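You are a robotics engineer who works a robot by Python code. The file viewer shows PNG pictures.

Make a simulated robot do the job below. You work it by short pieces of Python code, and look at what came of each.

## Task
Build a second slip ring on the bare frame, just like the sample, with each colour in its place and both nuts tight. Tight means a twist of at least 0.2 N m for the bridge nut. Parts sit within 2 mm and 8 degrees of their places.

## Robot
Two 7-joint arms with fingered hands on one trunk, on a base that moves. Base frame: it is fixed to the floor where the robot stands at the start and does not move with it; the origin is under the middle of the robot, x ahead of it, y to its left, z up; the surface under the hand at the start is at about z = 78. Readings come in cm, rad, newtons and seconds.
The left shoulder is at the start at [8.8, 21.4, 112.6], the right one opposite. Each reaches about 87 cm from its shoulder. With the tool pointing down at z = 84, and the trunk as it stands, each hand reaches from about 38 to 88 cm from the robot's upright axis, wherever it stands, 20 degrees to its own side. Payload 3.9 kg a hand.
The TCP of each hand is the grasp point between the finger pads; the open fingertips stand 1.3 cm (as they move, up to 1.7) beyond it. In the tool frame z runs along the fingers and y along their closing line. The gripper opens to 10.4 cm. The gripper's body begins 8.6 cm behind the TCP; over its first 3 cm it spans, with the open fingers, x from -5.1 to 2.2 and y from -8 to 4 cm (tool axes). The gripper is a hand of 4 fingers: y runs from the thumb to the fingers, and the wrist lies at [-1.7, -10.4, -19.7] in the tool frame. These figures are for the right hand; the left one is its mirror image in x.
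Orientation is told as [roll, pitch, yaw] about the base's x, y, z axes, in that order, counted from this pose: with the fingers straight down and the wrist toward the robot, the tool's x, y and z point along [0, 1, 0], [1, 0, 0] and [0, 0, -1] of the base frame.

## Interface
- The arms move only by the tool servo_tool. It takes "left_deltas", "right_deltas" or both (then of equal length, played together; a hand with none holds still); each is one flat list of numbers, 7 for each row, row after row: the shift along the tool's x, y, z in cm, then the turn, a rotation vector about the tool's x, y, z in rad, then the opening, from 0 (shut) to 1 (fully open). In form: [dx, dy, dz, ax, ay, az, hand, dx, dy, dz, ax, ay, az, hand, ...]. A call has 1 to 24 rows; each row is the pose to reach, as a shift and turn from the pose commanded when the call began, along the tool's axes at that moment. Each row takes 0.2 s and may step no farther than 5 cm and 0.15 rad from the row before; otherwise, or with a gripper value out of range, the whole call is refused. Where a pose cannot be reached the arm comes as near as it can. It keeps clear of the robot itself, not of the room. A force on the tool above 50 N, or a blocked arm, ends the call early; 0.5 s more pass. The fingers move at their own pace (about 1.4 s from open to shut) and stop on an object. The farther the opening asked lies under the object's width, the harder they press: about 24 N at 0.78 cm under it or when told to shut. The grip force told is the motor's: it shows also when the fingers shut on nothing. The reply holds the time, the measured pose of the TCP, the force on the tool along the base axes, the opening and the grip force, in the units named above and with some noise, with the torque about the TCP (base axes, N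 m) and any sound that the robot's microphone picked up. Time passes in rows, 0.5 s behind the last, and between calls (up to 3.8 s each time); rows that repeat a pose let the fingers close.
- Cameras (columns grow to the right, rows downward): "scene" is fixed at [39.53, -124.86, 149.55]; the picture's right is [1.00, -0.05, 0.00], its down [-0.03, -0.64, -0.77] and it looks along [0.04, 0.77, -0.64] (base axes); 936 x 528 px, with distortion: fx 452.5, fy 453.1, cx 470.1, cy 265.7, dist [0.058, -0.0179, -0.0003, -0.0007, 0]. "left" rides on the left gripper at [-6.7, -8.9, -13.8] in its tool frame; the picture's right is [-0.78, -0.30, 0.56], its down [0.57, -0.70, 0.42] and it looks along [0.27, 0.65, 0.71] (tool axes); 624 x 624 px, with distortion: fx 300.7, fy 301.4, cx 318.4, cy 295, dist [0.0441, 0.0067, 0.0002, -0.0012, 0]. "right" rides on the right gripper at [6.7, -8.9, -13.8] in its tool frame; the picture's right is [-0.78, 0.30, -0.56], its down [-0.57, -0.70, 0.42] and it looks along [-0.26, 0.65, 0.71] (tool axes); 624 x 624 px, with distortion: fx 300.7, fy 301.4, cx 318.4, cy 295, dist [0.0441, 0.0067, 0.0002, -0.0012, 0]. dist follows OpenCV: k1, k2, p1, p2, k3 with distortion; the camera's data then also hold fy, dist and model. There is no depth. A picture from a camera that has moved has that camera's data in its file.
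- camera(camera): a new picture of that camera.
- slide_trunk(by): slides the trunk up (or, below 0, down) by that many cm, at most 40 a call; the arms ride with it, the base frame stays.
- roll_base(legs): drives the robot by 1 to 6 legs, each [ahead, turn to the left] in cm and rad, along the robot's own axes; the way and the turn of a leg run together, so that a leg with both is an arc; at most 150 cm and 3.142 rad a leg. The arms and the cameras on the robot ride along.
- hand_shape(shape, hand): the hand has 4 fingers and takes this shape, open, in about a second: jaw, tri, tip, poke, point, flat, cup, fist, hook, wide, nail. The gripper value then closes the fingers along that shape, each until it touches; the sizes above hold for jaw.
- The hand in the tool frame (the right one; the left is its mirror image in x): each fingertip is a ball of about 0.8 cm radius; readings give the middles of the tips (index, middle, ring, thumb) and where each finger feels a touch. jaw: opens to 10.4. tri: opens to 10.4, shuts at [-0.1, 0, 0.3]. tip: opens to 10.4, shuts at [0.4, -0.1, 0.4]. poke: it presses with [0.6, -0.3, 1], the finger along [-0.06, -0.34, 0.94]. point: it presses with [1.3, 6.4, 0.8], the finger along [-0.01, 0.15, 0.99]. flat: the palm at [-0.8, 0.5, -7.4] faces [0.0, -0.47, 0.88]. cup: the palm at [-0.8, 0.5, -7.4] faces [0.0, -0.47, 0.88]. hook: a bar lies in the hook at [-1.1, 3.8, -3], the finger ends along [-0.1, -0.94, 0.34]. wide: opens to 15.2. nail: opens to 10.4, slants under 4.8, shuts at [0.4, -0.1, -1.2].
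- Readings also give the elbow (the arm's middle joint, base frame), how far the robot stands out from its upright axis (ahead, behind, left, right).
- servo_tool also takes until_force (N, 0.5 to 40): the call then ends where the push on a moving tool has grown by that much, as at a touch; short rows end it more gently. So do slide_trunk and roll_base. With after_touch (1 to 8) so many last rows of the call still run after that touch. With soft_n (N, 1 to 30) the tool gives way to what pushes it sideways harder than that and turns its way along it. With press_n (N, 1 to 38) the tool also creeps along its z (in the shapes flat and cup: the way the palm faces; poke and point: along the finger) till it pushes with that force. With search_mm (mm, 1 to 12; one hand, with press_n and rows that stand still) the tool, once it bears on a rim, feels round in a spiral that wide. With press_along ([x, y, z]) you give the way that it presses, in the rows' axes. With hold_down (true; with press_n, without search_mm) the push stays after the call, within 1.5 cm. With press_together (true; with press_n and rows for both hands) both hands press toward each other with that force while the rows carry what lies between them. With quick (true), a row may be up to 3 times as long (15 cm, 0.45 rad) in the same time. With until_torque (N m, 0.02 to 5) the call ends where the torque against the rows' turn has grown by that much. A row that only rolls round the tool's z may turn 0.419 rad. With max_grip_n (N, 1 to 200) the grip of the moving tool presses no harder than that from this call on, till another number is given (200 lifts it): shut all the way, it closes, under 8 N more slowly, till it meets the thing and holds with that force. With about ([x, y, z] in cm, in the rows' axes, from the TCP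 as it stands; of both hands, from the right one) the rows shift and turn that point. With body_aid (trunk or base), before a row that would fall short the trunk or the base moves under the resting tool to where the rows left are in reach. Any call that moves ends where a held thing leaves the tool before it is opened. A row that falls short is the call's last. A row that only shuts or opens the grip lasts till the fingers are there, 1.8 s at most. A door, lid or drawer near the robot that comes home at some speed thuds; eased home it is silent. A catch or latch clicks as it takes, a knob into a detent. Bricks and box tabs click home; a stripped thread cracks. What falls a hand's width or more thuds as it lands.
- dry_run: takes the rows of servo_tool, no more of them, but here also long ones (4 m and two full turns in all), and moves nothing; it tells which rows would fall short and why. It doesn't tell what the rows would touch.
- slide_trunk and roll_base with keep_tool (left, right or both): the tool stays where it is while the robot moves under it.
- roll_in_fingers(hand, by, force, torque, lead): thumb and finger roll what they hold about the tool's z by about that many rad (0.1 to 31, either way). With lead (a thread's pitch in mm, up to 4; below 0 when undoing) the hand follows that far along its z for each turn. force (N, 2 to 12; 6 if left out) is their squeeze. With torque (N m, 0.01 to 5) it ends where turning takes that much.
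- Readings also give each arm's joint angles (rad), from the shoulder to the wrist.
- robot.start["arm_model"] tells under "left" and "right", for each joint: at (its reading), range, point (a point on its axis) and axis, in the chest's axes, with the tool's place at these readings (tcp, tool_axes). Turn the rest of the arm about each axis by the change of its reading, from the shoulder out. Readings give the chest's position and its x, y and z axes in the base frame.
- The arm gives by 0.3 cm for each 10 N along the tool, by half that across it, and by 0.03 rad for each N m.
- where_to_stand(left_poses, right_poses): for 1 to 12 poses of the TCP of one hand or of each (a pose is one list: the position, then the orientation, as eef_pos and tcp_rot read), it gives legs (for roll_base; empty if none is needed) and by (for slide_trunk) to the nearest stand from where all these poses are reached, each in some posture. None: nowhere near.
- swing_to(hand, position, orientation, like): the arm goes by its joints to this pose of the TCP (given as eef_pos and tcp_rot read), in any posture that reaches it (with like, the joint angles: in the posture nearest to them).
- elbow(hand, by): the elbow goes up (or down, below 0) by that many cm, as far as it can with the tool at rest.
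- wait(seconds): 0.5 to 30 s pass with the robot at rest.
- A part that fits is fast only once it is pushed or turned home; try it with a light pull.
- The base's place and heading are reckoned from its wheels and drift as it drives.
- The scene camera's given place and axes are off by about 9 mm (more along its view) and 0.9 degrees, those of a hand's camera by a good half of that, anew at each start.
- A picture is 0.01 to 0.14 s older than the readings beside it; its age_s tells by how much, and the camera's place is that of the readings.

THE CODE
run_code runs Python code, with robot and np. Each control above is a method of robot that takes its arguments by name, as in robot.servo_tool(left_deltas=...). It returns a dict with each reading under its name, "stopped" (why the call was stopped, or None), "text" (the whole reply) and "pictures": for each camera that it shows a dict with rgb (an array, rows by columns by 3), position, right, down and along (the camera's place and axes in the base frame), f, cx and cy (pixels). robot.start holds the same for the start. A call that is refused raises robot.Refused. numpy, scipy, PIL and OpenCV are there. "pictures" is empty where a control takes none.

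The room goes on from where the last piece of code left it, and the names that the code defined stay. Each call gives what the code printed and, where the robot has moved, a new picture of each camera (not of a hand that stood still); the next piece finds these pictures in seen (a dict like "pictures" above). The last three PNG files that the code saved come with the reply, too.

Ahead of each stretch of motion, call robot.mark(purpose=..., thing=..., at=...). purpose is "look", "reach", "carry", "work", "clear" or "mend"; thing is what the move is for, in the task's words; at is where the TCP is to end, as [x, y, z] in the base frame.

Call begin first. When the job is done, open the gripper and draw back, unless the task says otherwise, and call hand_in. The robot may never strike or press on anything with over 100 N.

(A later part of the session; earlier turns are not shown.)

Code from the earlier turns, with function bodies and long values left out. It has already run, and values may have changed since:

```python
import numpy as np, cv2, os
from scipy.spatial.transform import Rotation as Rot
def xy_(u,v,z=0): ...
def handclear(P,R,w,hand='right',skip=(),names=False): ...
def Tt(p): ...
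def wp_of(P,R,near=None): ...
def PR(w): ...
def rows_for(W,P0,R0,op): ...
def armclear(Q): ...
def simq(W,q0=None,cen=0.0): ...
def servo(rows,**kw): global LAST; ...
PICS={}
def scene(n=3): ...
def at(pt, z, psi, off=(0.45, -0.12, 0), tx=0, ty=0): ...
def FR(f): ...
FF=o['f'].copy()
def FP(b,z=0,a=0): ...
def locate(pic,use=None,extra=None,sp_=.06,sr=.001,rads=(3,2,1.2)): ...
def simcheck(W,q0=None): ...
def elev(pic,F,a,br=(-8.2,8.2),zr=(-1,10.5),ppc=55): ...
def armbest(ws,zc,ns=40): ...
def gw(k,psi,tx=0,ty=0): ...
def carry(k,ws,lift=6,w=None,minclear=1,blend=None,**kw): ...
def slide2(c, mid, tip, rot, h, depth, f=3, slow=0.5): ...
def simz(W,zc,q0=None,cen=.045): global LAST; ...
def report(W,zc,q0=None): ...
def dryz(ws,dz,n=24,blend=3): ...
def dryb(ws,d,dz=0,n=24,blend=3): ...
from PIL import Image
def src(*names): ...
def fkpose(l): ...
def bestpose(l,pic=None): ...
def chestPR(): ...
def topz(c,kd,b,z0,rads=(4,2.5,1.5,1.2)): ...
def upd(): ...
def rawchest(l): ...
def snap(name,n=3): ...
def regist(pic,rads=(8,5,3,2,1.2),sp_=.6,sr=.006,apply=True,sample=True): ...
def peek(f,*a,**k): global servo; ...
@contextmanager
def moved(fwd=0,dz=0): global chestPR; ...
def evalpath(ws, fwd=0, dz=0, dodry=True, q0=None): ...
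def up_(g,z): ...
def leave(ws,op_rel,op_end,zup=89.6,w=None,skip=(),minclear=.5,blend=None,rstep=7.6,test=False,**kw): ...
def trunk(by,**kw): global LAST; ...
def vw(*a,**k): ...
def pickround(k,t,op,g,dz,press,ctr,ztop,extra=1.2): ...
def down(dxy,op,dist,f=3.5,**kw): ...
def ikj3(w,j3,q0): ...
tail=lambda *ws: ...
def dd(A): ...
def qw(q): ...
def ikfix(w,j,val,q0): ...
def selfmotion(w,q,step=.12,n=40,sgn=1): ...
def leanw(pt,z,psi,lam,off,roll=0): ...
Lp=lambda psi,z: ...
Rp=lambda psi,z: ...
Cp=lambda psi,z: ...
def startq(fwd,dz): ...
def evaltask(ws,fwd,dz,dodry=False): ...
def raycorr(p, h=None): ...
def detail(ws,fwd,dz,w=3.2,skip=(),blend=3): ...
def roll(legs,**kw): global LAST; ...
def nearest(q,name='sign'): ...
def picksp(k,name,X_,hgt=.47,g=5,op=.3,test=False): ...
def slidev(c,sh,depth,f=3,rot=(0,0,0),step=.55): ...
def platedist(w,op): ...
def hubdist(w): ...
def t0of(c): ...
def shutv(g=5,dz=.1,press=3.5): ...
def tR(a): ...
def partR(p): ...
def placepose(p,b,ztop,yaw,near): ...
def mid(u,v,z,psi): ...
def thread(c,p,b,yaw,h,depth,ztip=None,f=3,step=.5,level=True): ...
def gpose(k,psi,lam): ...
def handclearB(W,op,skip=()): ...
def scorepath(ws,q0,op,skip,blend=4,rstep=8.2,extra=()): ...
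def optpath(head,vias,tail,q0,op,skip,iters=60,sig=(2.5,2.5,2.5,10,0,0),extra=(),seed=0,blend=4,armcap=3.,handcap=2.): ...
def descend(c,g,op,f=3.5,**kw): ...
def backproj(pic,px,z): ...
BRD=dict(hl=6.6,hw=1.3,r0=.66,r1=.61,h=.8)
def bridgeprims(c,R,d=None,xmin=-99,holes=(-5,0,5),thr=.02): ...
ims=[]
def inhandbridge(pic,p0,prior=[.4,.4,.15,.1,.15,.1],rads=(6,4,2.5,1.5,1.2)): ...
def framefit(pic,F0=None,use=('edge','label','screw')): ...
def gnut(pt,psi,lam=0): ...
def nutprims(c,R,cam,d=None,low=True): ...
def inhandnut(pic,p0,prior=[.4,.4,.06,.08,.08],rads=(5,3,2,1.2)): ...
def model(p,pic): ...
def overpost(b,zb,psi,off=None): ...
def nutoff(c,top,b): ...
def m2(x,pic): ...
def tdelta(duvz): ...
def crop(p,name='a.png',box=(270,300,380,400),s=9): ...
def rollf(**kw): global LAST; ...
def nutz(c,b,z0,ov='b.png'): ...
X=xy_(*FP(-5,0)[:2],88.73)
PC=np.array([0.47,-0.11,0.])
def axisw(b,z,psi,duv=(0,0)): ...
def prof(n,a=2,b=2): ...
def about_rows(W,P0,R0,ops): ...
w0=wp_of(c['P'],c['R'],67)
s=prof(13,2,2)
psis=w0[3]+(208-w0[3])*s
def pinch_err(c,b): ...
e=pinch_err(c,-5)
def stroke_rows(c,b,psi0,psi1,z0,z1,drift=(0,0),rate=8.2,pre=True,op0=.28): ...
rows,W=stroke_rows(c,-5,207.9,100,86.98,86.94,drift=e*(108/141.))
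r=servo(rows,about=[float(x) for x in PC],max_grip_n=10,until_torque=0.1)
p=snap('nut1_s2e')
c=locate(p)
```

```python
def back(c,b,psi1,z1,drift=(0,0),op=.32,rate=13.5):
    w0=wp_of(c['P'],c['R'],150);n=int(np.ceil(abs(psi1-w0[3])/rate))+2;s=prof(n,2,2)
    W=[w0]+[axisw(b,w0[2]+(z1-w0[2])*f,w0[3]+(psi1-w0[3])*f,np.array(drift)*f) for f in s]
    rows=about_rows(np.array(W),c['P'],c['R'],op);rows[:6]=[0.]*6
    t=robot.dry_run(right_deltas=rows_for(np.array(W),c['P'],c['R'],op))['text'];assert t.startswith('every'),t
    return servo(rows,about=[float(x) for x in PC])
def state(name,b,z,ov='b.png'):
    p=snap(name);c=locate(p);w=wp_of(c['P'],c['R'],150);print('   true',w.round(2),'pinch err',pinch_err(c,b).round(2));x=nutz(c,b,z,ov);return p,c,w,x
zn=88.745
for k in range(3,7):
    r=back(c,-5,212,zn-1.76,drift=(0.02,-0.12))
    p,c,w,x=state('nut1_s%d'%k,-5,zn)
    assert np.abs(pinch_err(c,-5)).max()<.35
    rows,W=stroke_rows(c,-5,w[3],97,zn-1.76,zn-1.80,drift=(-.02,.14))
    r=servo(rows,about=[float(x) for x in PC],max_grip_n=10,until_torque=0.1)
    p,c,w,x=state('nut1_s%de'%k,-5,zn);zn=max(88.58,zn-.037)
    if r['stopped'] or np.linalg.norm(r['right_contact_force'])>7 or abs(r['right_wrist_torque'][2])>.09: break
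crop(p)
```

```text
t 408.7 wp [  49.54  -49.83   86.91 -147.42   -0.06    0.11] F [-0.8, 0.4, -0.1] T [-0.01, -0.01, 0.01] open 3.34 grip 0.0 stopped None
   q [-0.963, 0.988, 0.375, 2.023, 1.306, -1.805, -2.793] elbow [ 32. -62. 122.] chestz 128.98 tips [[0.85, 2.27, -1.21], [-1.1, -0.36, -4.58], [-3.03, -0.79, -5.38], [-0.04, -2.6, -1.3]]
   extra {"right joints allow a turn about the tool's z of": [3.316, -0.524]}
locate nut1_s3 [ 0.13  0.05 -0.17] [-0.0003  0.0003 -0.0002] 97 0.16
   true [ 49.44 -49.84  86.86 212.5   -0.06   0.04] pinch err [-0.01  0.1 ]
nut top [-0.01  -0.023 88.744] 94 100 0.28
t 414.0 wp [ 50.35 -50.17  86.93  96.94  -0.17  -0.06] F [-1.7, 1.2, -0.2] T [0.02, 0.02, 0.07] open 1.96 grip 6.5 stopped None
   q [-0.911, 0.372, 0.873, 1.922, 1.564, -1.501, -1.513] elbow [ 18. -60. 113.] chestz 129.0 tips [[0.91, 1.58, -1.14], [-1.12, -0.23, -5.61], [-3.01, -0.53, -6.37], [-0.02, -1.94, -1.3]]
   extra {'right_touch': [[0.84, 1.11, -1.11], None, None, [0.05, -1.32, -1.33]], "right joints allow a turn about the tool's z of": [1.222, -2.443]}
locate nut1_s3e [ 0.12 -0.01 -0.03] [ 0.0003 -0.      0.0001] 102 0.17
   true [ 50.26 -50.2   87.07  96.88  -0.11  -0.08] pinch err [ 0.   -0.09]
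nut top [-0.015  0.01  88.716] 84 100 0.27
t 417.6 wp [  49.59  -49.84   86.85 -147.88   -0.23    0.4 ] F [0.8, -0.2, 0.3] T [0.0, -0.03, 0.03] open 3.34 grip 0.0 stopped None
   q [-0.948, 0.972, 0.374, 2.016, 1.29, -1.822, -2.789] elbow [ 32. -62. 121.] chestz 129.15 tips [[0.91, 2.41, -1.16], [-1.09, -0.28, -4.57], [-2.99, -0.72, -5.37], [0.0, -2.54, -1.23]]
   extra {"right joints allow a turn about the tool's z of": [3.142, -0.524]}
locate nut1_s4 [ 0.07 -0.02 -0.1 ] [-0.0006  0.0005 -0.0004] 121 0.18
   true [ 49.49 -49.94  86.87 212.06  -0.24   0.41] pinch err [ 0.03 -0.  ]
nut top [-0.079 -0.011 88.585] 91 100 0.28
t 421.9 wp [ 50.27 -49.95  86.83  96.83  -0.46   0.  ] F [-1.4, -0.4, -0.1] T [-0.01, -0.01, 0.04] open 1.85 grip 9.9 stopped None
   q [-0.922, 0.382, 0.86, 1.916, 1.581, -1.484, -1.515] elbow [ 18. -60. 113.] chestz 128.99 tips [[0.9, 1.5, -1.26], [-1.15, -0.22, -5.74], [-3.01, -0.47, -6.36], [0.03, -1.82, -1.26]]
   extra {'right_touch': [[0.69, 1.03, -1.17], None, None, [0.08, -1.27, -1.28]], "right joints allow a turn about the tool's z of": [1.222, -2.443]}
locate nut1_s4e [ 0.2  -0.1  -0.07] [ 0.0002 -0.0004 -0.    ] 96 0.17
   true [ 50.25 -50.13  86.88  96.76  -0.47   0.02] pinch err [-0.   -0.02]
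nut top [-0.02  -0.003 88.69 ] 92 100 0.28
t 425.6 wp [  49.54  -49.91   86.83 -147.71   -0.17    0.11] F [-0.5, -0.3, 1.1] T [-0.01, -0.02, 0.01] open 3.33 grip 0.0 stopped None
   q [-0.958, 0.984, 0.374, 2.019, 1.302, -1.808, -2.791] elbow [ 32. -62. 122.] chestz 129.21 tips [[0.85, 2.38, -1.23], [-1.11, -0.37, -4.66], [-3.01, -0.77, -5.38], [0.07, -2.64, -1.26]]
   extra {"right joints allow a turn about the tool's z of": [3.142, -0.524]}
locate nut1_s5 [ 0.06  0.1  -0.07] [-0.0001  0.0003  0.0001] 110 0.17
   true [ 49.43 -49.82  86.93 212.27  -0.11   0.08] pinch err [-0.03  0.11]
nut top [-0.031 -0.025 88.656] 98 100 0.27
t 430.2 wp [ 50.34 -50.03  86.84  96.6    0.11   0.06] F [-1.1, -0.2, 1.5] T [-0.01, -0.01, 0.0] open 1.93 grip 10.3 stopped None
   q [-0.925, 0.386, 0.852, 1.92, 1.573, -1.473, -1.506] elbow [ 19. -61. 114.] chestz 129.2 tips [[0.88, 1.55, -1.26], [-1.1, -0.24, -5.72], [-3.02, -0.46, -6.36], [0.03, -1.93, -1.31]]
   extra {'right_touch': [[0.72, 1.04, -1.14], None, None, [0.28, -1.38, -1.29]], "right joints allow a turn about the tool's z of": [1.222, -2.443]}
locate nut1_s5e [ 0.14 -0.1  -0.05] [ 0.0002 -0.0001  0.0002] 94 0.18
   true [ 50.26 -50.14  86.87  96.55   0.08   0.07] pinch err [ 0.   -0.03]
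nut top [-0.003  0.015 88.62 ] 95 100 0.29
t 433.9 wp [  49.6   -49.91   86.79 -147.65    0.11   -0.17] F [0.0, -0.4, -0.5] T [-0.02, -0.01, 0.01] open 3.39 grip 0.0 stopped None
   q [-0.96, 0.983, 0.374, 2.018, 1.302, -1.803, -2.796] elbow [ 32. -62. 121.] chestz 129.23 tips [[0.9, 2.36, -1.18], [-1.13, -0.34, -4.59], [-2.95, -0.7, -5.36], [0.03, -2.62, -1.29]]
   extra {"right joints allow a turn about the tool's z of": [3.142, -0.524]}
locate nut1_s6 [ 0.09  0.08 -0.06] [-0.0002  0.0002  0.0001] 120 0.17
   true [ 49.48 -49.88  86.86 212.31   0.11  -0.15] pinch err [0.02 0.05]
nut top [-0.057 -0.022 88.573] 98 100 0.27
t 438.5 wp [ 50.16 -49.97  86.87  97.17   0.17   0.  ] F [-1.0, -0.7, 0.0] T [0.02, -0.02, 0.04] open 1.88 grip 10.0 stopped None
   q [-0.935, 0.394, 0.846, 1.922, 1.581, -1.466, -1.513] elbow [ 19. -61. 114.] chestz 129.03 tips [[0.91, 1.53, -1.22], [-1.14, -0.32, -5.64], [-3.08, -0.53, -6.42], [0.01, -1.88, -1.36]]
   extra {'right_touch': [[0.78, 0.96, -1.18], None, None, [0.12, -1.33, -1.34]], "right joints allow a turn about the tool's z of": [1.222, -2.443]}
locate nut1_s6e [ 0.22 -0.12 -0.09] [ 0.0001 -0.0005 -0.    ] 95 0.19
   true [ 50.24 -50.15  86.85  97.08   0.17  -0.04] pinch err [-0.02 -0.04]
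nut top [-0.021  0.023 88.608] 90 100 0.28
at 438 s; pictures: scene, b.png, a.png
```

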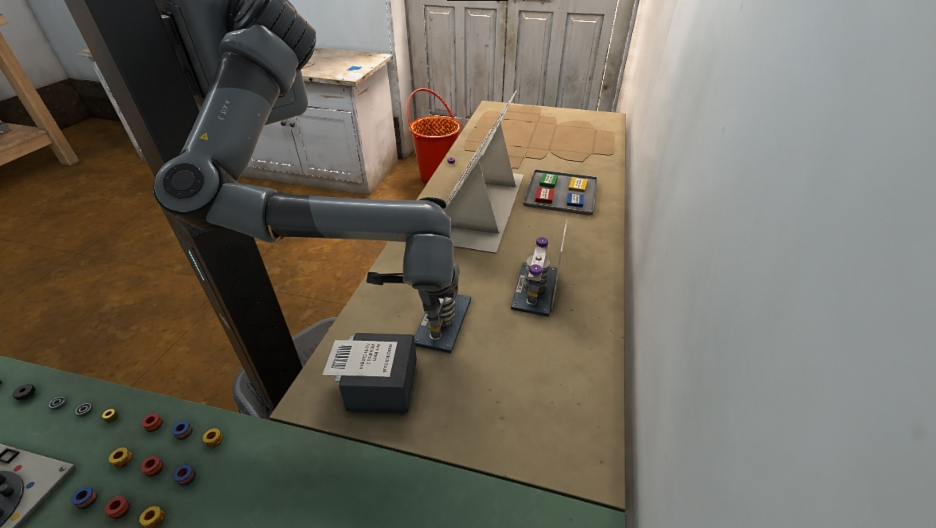

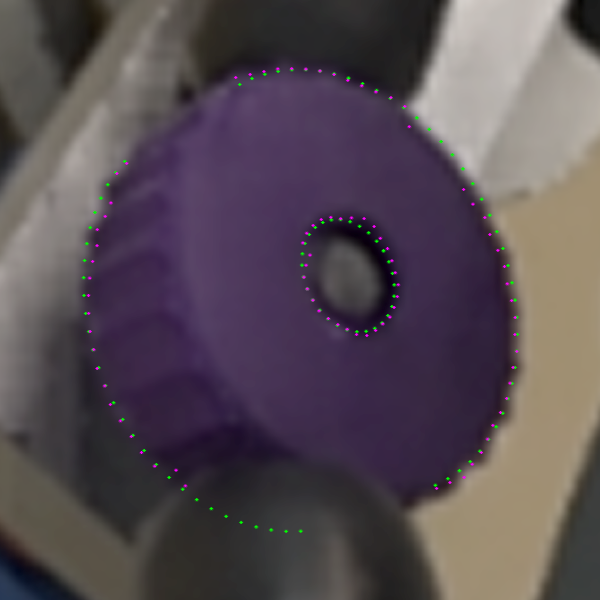

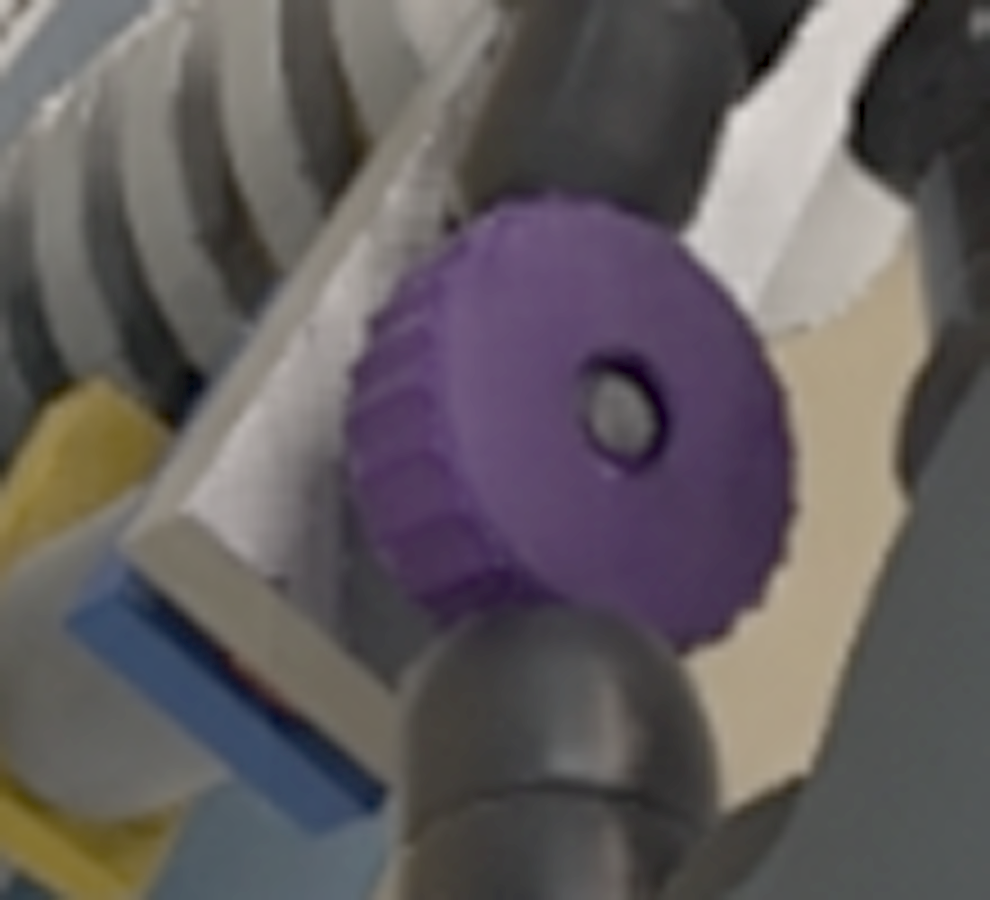

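```python
for k in range(7,10):
    r=back(c,-5,212,86.87,drift=(0.02,-0.15))
    p,c,w,x=state('nut1_s%d'%k,-5,zn)
    assert np.abs(pinch_err(c,-5)).max()<.35
    rows,W=stroke_rows(c,-5,w[3],97,86.84,86.84,drift=(-.02,.14))
    r=servo(rows,about=[float(x) for x in PC],max_grip_n=10,until_torque=0.1)
    p,c,w,x=state('nut1_s%de'%k,-5,zn);zn=max(88.52,zn-.033)
    if r['stopped'] or np.linalg.norm(r['right_contact_force'])>7 or abs(r['right_wrist_torque'][2])>.09: break
crop(p)
```

```text
t 442.2 wp [  49.49  -49.95   86.76 -147.77   -0.23    0.23] F [0.3, -0.1, 1.0] T [0.02, 0.03, 0.05] open 3.26 grip 0.1 stopped None
   q [-0.958, 0.99, 0.365, 2.016, 1.304, -1.799, -2.787] elbow [ 32. -62. 122.] chestz 129.17 tips [[0.97, 2.28, -1.25], [-1.08, -0.37, -4.56], [-3.04, -0.67, -5.41], [0.02, -2.62, -1.27]]
   extra {"right joints allow a turn about the tool's z of": [3.316, -0.524]}
locate nut1_s7 [ 0.09  0.05 -0.07] [-0.0007  0.0004 -0.0002] 115 0.18
   true [ 49.4  -49.89  86.78 212.17  -0.19   0.22] pinch err [-0.06  0.04]
nut top [-0.004 -0.014 88.617] 97 100 0.26
t 446.8 wp [ 50.19 -49.97  86.79  96.37  -0.29  -0.06] F [-2.8, 0.4, -0.9] T [-0.02, -0.04, 0.05] open 1.84 grip 10.2 stopped None
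   q [-0.915, 0.374, 0.864, 1.916, 1.569, -1.487, -1.511] elbow [ 19. -60. 113.] chestz 129.03 tips [[0.93, 1.52, -1.15], [-1.13, -0.13, -5.78], [-3.02, -0.53, -6.49], [0.17, -1.93, -1.26]]
   extra {'right_touch': [[0.71, 1.02, -1.24], None, None, [0.18, -1.28, -1.35]], "right joints allow a turn about the tool's z of": [1.222, -2.443]}
locate nut1_s7e [ 0.23 -0.09 -0.02] [ 0.     -0.0004  0.0001] 93 0.18
   true [ 50.28 -50.14  86.88  96.32  -0.27  -0.03] pinch err [ 0.03 -0.03]
nut top [-0.009  0.036 88.557] 90 100 0.29
t 450.4 wp [  49.45  -50.03   86.75 -147.48    0.11   -0.06] F [0.4, -0.1, -0.9] T [0.02, -0.02, -0.02] open 3.38 grip 0.1 stopped None
   q [-0.962, 0.977, 0.379, 2.019, 1.297, -1.81, -2.8] elbow [ 32. -62. 121.] chestz 129.07 tips [[0.9, 2.34, -1.13], [-1.05, -0.36, -4.62], [-3.0, -0.72, -5.37], [0.05, -2.66, -1.32]]
   extra {"right joints allow a turn about the tool's z of": [3.142, -0.524]}
locate nut1_s8 [ 0.14  0.1  -0.12] [-0.0006  0.0005 -0.0003] 115 0.18
   true [ 49.46 -49.99  86.83 212.4    0.04  -0.03] pinch err [ 0.01 -0.05]
nut top [-0.012 -0.002 88.588] 89 100 0.25
t 454.8 wp [ 50.18 -49.98  86.74  96.77   0.     0.  ] F [-2.9, -1.0, -0.3] T [0.01, -0.03, 0.0] open 1.93 grip 9.7 stopped None
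   q [-0.923, 0.384, 0.855, 1.92, 1.573, -1.478, -1.51] elbow [ 19. -60. 113.] chestz 129.09 tips [[0.87, 1.42, -1.18], [-1.11, -0.17, -5.68], [-3.02, -0.38, -6.51], [-0.03, -2.03, -1.24]]
   extra {'right_touch': [[0.78, 1.05, -1.22], None, None, [0.21, -1.32, -1.26]], "right joints allow a turn about the tool's z of": [1.222, -2.443]}
locate nut1_s8e [ 0.22 -0.09 -0.  ] [-0.     -0.0003  0.0001] 97 0.2
   true [ 50.28 -50.12  86.89  96.73  -0.01   0.01] pinch err [ 0.02 -0.  ]
nut top [-0.01   0.027 88.528] 86 100 0.3
t 458.4 wp [  49.62  -49.9    86.79 -147.71    0.06   -0.06] F [0.6, -0.4, -0.6] T [0.0, 0.02, -0.02] open 3.34 grip 0.0 stopped None
   q [-0.956, 0.977, 0.374, 2.018, 1.297, -1.808, -2.798] elbow [ 32. -62. 121.] chestz 129.14 tips [[0.9, 2.29, -1.21], [-1.13, -0.43, -4.67], [-2.99, -0.68, -5.4], [0.03, -2.56, -1.32]]
   extra {"right joints allow a turn about the tool's z of": [3.142, -0.524]}
locate nut1_s9 [ 0.09  0.06 -0.04] [-0.0003  0.0002  0.0001] 105 0.16
   true [ 49.48 -49.86  86.86 212.32   0.09  -0.11] pinch err [0.02 0.08]
nut top [-0.03  -0.012 88.526] 95 100 0.3
t 463.3 wp [ 50.32 -50.01  86.81  96.83   0.34  -0.11] F [-1.3, 1.4, -0.6] T [0.0, 0.02, -0.01] open 2.01 grip 4.6 stopped None
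   q [-0.93, 0.387, 0.85, 1.923, 1.571, -1.468, -1.511] elbow [ 18. -61. 114.] chestz 129.12 tips [[0.95, 1.55, -1.23], [-1.12, -0.24, -5.64], [-2.97, -0.47, -6.32], [0.08, -1.97, -1.3]]
   extra {'right_touch': [[0.82, 1.01, -1.21], None, None, [0.11, -1.29, -1.22]], "right joints allow a turn about the tool's z of": [1.222, -2.443]}
locate nut1_s9e [ 0.15 -0.06 -0.02] [ 0.     -0.0003  0.    ] 92 0.17
   true [ 50.27 -50.16  86.89  96.76   0.35  -0.15] pinch err [ 0.01 -0.05]
nut top [-0.022  0.028 88.504] 83 100 0.31
at 463 s; pictures: scene, b.png, a.png
```

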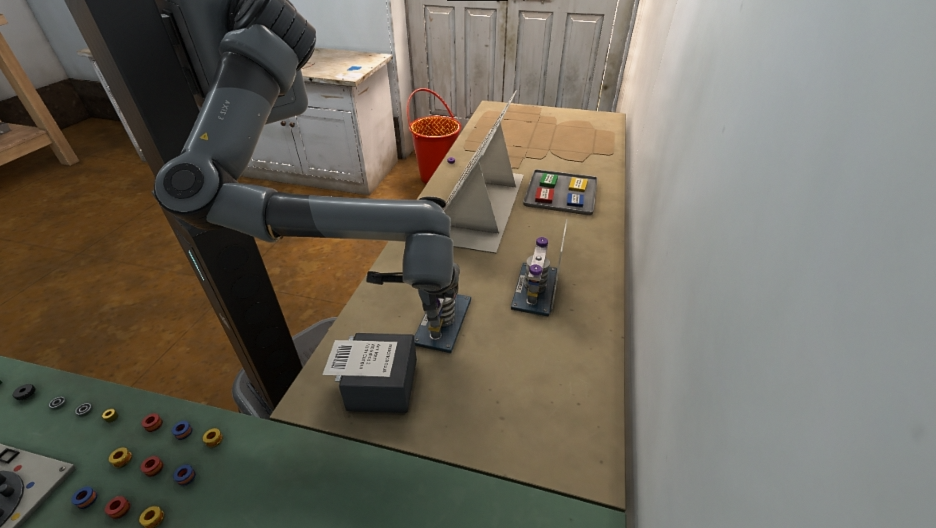

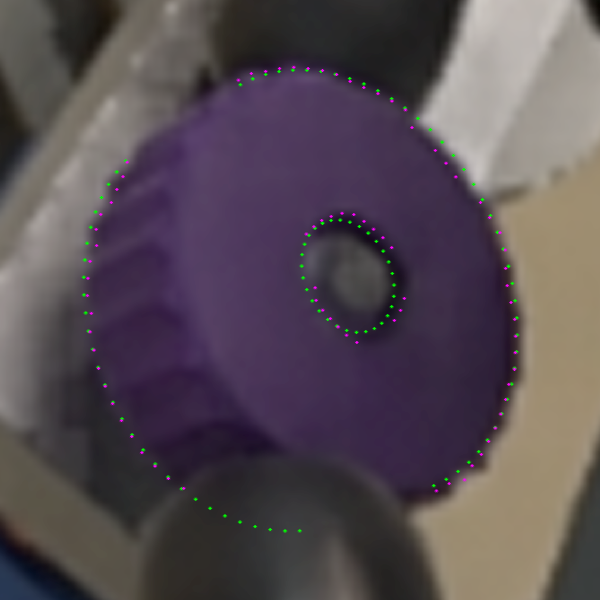

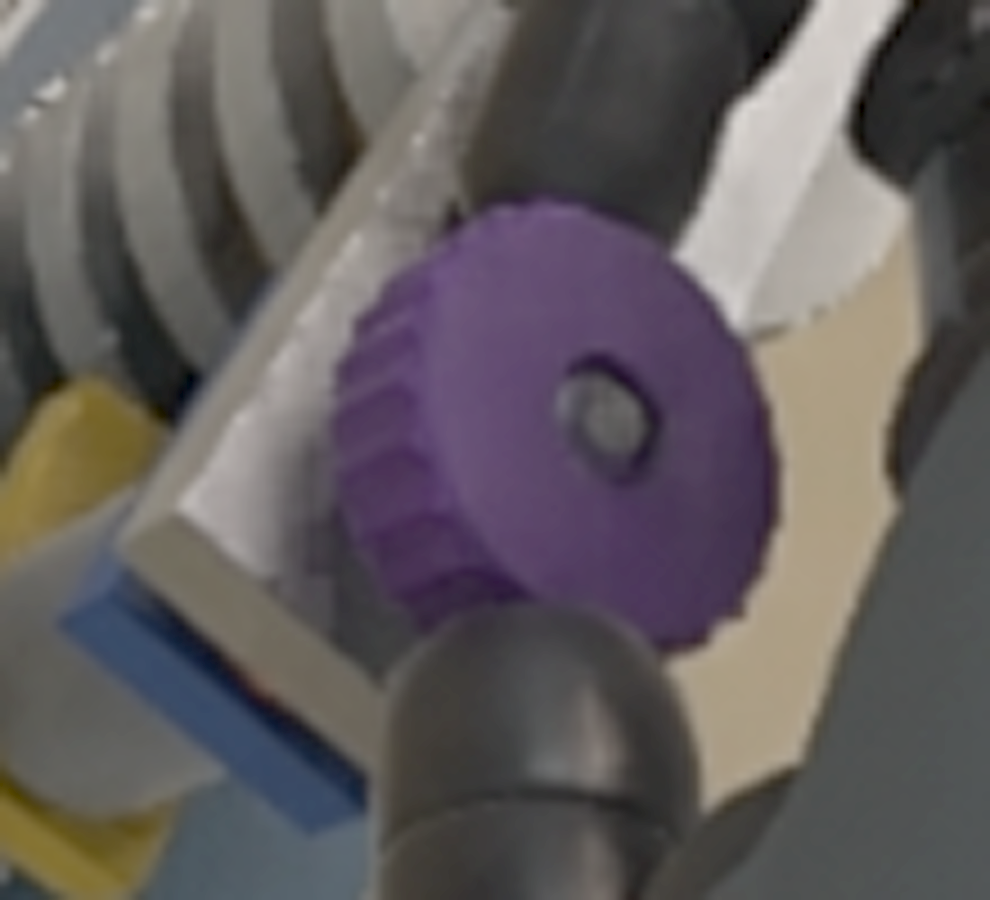

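```python
def cr(p,box,s=8,g=.55):
    big=cv2.resize(p['rgb'][box[1]:box[3],box[0]:box[2]],None,fx=s,fy=s,interpolation=cv2.INTER_CUBIC);return (255*(big/255.)**g).astype(np.uint8)
a=np.hstack([cr(PICS['nut1_hover'],(510,470,590,550)),cr(PICS['nut1_on2'],(535,470,615,550))])
b_=np.hstack([cr(PICS['nut1_s3'],(285,310,365,390),g=.45),cr(PICS['nut1_s9'],(285,310,365,390),g=.45)])
Image.fromarray(np.vstack([a,b_])).save('a.png')
s=scene(6);Image.fromarray(cr(s,(400,225,570,355),8,.7)).save('b.png')
```

```text
at 463 s; pictures: a.png, b.png
```

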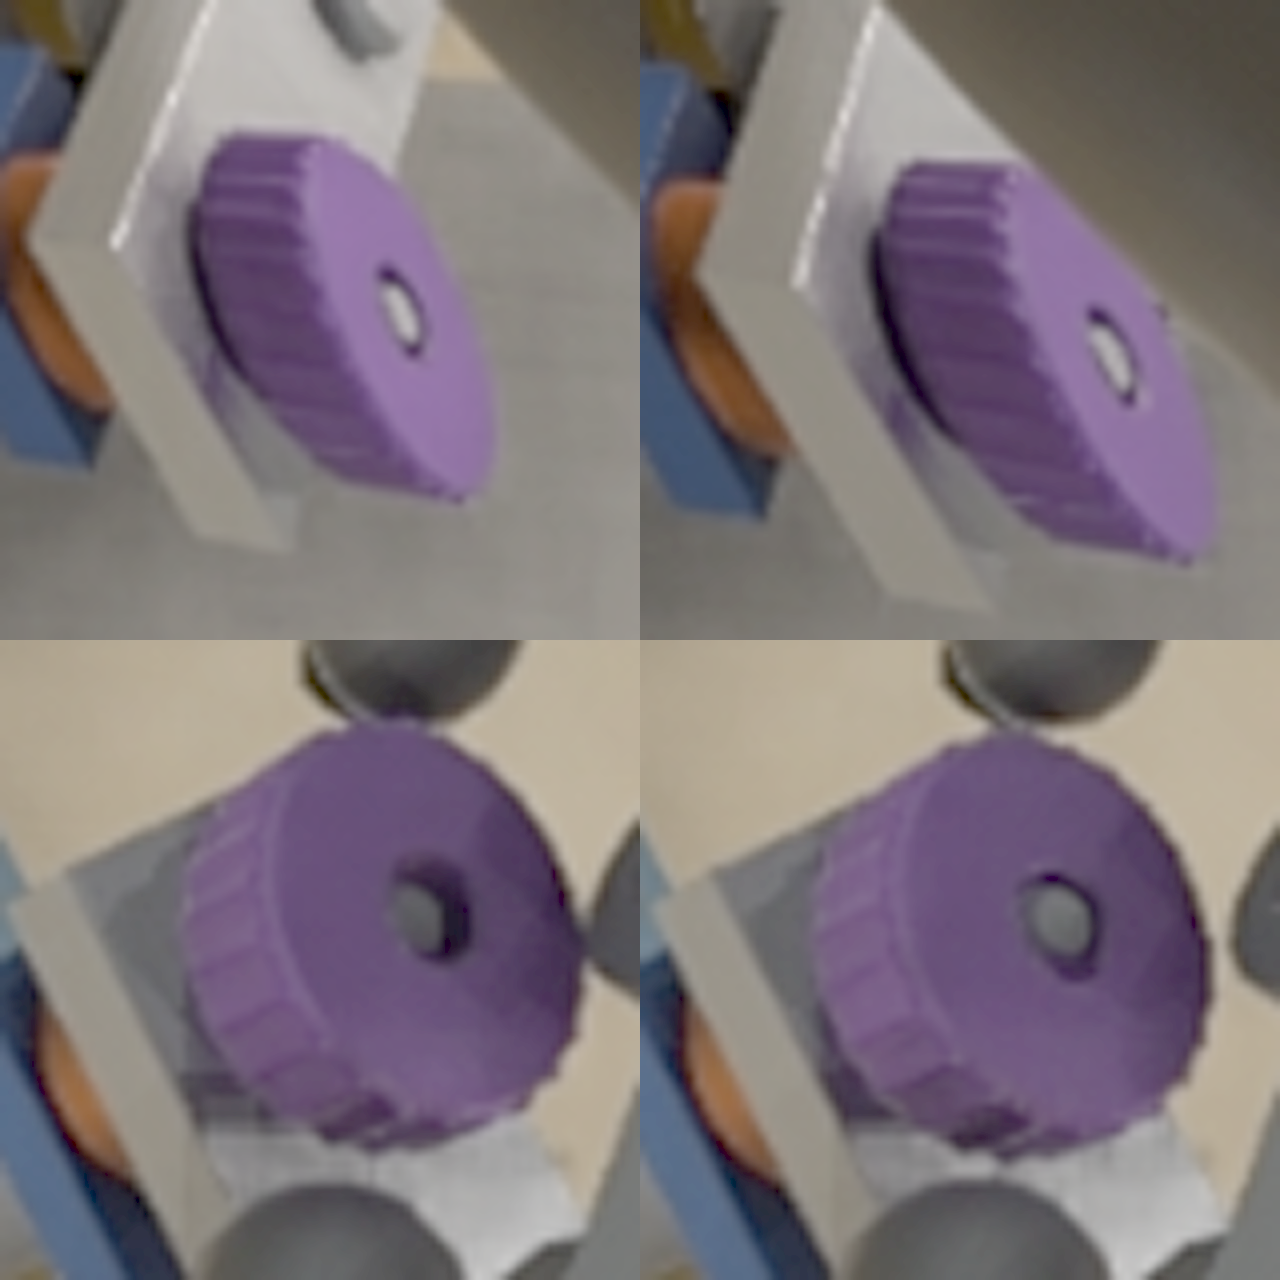

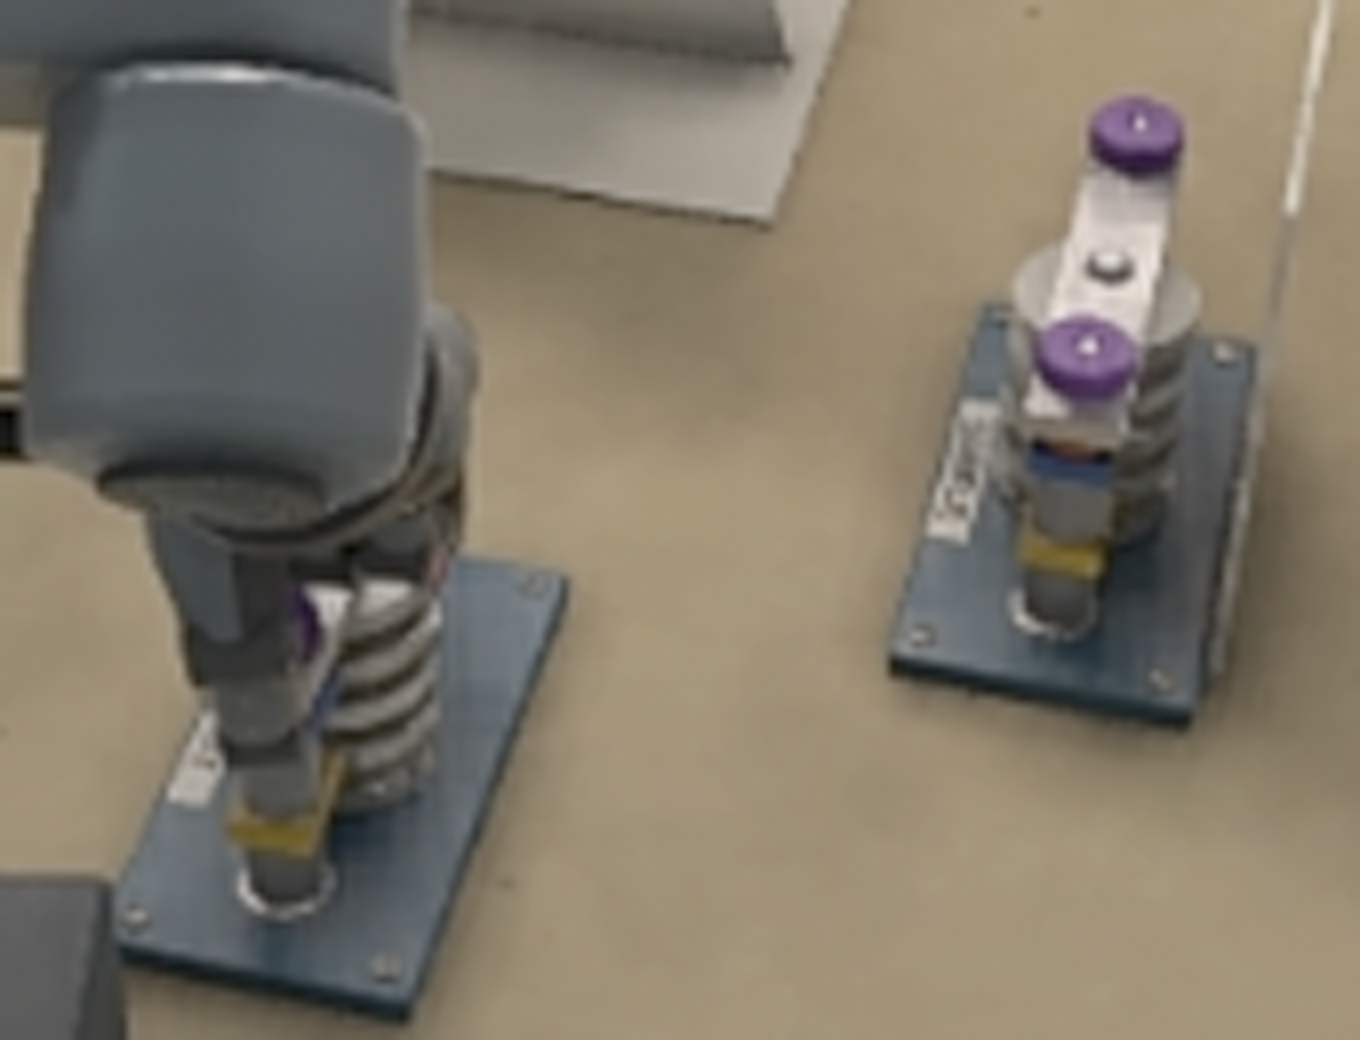

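```python
k=10
r=back(c,-5,212,86.85,drift=(0.02,-0.15))
p,c,w,x=state('nut1_s%d'%k,-5,zn)
assert np.abs(pinch_err(c,-5)).max()<.35
rows,W=stroke_rows(c,-5,w[3],97,86.80,86.80,drift=(-.02,.14),rate=6)
r=servo(rows,about=[float(x) for x in PC],max_grip_n=16,until_torque=0.1)
p,c,w,x=state('nut1_s%de'%k,-5,zn)
crop(p)
```

```text
t 466.8 wp [  49.52  -49.96   86.8  -147.65    0.17   -0.4 ] F [0.4, -0.9, 0.6] T [0.02, -0.02, 0.02] open 3.35 grip 0.1 stopped None
   q [-0.962, 0.981, 0.377, 2.018, 1.304, -1.803, -2.8] elbow [ 32. -62. 121.] chestz 129.04 tips [[0.92, 2.29, -1.23], [-1.02, -0.39, -4.57], [-2.97, -0.72, -5.44], [0.06, -2.62, -1.29]]
   extra {"right joints allow a turn about the tool's z of": [3.316, -0.524]}
locate nut1_s10 [ 0.07  0.11 -0.11] [-0.0006  0.0005 -0.0005] 102 0.18
   true [ 49.41 -49.87  86.81 212.26   0.14  -0.36] pinch err [-0.04  0.06]
nut top [-0.049 -0.006 88.422] 88 100 0.28
t 472.6 wp [ 50.23 -50.04  86.78  96.89   0.06  -0.17] F [-3.7, 0.6, -0.5] T [-0.03, -0.06, -0.03] open 1.83 grip 16.3 stopped None
   q [-0.935, 0.394, 0.846, 1.918, 1.583, -1.463, -1.511] elbow [ 19. -61. 114.] chestz 128.95 tips [[0.91, 1.46, -1.2], [-1.1, -0.25, -5.78], [-2.99, -0.38, -6.48], [0.03, -1.9, -1.32]]
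   extra {'right_touch': [[0.66, 1.0, -1.22], None, None, [0.07, -1.28, -1.32]], "right joints allow a turn about the tool's z of": [1.222, -2.443]}
locate nut1_s10e [ 0.21 -0.06 -0.01] [ 0.0002 -0.0002  0.    ] 96 0.17
   true [ 50.24 -50.16  86.85  96.74   0.05  -0.06] pinch err [-0.02 -0.05]
nut top [ 0.059  0.055 88.355] 69 100 0.28
at 473 s; pictures: scene, b.png, a.png
```

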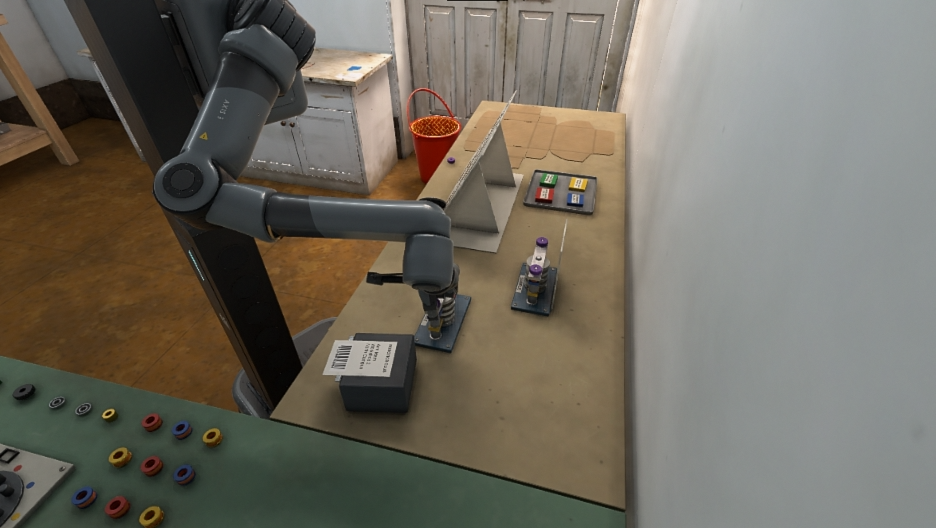

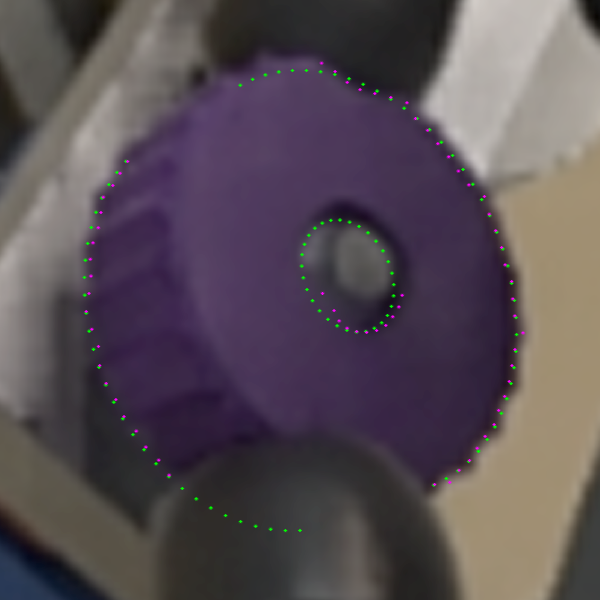

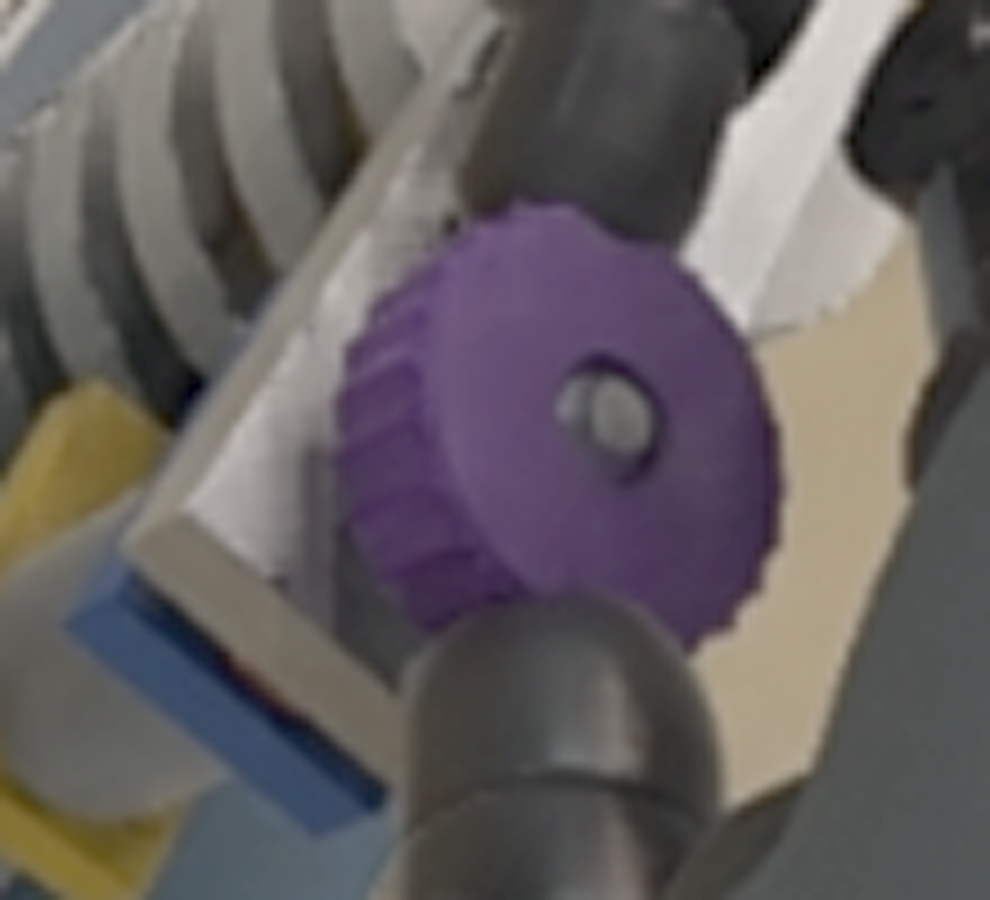

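```python
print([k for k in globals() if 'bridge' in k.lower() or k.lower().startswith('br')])
print(list(PICS.keys())[-45:])
for n in ('bridgeprims','brprims','elev'):
    if n in globals(): src(n)
cs={n:locate(PICS[n]) for n in ('nut1_r1','nut1_s2','nut1_s3','nut1_s7','nut1_s9','nut1_s10','nut1_s2e','nut1_s6e','nut1_s9e','nut1_s10e')}
ims=[elev(cs[n],FF,1.0,br=(-7.5,7.5),zr=(5,10.5),ppc=90) for n in ('nut1_s2','nut1_s10')]
Image.fromarray(np.vstack(ims)).save('a.png')
ims=[elev(cs[n],FF,-1.0,br=(-7.5,0),zr=(5,10.5),ppc=90) for n in ('nut1_s2e','nut1_s6e','nut1_s9e','nut1_s10e')]
Image.fromarray(np.vstack([np.hstack(ims[:2]),np.hstack(ims[2:])])).save('b.png')
```

```text
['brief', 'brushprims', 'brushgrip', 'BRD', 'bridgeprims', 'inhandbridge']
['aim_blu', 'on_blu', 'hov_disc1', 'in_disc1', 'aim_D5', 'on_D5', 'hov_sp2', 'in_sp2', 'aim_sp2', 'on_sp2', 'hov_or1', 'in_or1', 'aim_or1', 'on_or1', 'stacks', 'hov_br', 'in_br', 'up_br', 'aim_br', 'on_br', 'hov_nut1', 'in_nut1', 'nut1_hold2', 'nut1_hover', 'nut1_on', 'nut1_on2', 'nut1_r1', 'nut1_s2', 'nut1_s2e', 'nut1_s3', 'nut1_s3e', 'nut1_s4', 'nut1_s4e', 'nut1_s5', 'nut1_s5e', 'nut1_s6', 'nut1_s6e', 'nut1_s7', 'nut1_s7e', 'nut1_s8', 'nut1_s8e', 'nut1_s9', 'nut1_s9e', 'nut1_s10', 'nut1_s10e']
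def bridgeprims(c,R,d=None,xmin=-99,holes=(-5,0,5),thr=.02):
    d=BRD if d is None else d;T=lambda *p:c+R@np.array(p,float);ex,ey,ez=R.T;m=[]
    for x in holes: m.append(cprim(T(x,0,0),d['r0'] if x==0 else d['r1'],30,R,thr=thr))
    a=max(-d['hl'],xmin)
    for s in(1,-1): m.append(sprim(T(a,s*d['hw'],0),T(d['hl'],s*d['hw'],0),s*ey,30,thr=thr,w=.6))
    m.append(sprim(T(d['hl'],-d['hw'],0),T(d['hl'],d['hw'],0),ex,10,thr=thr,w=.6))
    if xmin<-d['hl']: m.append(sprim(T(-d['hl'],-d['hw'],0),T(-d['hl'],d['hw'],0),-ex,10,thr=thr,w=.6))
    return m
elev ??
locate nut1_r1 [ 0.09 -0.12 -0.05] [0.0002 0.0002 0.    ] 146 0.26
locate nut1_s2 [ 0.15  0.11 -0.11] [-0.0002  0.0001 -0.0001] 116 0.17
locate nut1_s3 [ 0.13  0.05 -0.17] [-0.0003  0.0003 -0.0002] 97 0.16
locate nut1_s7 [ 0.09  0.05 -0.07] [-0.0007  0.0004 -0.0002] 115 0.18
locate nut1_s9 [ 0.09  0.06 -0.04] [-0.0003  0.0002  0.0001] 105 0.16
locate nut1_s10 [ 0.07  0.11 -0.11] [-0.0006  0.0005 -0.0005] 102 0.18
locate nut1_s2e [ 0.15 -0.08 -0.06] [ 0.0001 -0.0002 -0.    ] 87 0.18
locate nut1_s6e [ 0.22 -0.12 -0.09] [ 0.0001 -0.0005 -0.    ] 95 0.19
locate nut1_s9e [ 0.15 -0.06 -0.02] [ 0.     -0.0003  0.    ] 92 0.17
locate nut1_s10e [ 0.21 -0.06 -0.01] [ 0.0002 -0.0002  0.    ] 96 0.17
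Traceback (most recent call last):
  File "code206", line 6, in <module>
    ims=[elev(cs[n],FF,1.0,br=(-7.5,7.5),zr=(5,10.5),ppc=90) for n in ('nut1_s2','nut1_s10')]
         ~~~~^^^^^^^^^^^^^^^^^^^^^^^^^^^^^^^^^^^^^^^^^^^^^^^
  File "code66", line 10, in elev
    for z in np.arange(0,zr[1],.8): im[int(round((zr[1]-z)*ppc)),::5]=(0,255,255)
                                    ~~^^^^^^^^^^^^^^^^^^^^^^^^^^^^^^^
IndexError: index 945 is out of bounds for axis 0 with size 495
at 473 s; pictures: none, as the robot has not moved
```

```python
print(BRD)
ims=[elev(cs[n],FF,BRD['hw'],br=(-7.5,7.5),zr=(-1,10.5),ppc=90)[:500] for n in ('nut1_s2','nut1_s10')]
Image.fromarray(np.vstack(ims)).save('a.png')
o,Rf=FR(FF)
ims=[elev(cs[n],FF,-BRD['hw'],br=(-7.5,0),zr=(-1,10.5),ppc=90)[:500] for n in ('nut1_s2e','nut1_s6e','nut1_s9e','nut1_s10e')]
Image.fromarray(np.vstack([np.hstack(ims[:2]),np.hstack(ims[2:])])).save('b.png')
```

```text
{'hl': 6.4, 'hw': 1.3, 'r0': 0.65, 'r1': 0.6, 'h': 0.8}
at 473 s; pictures: a.png, b.png
```

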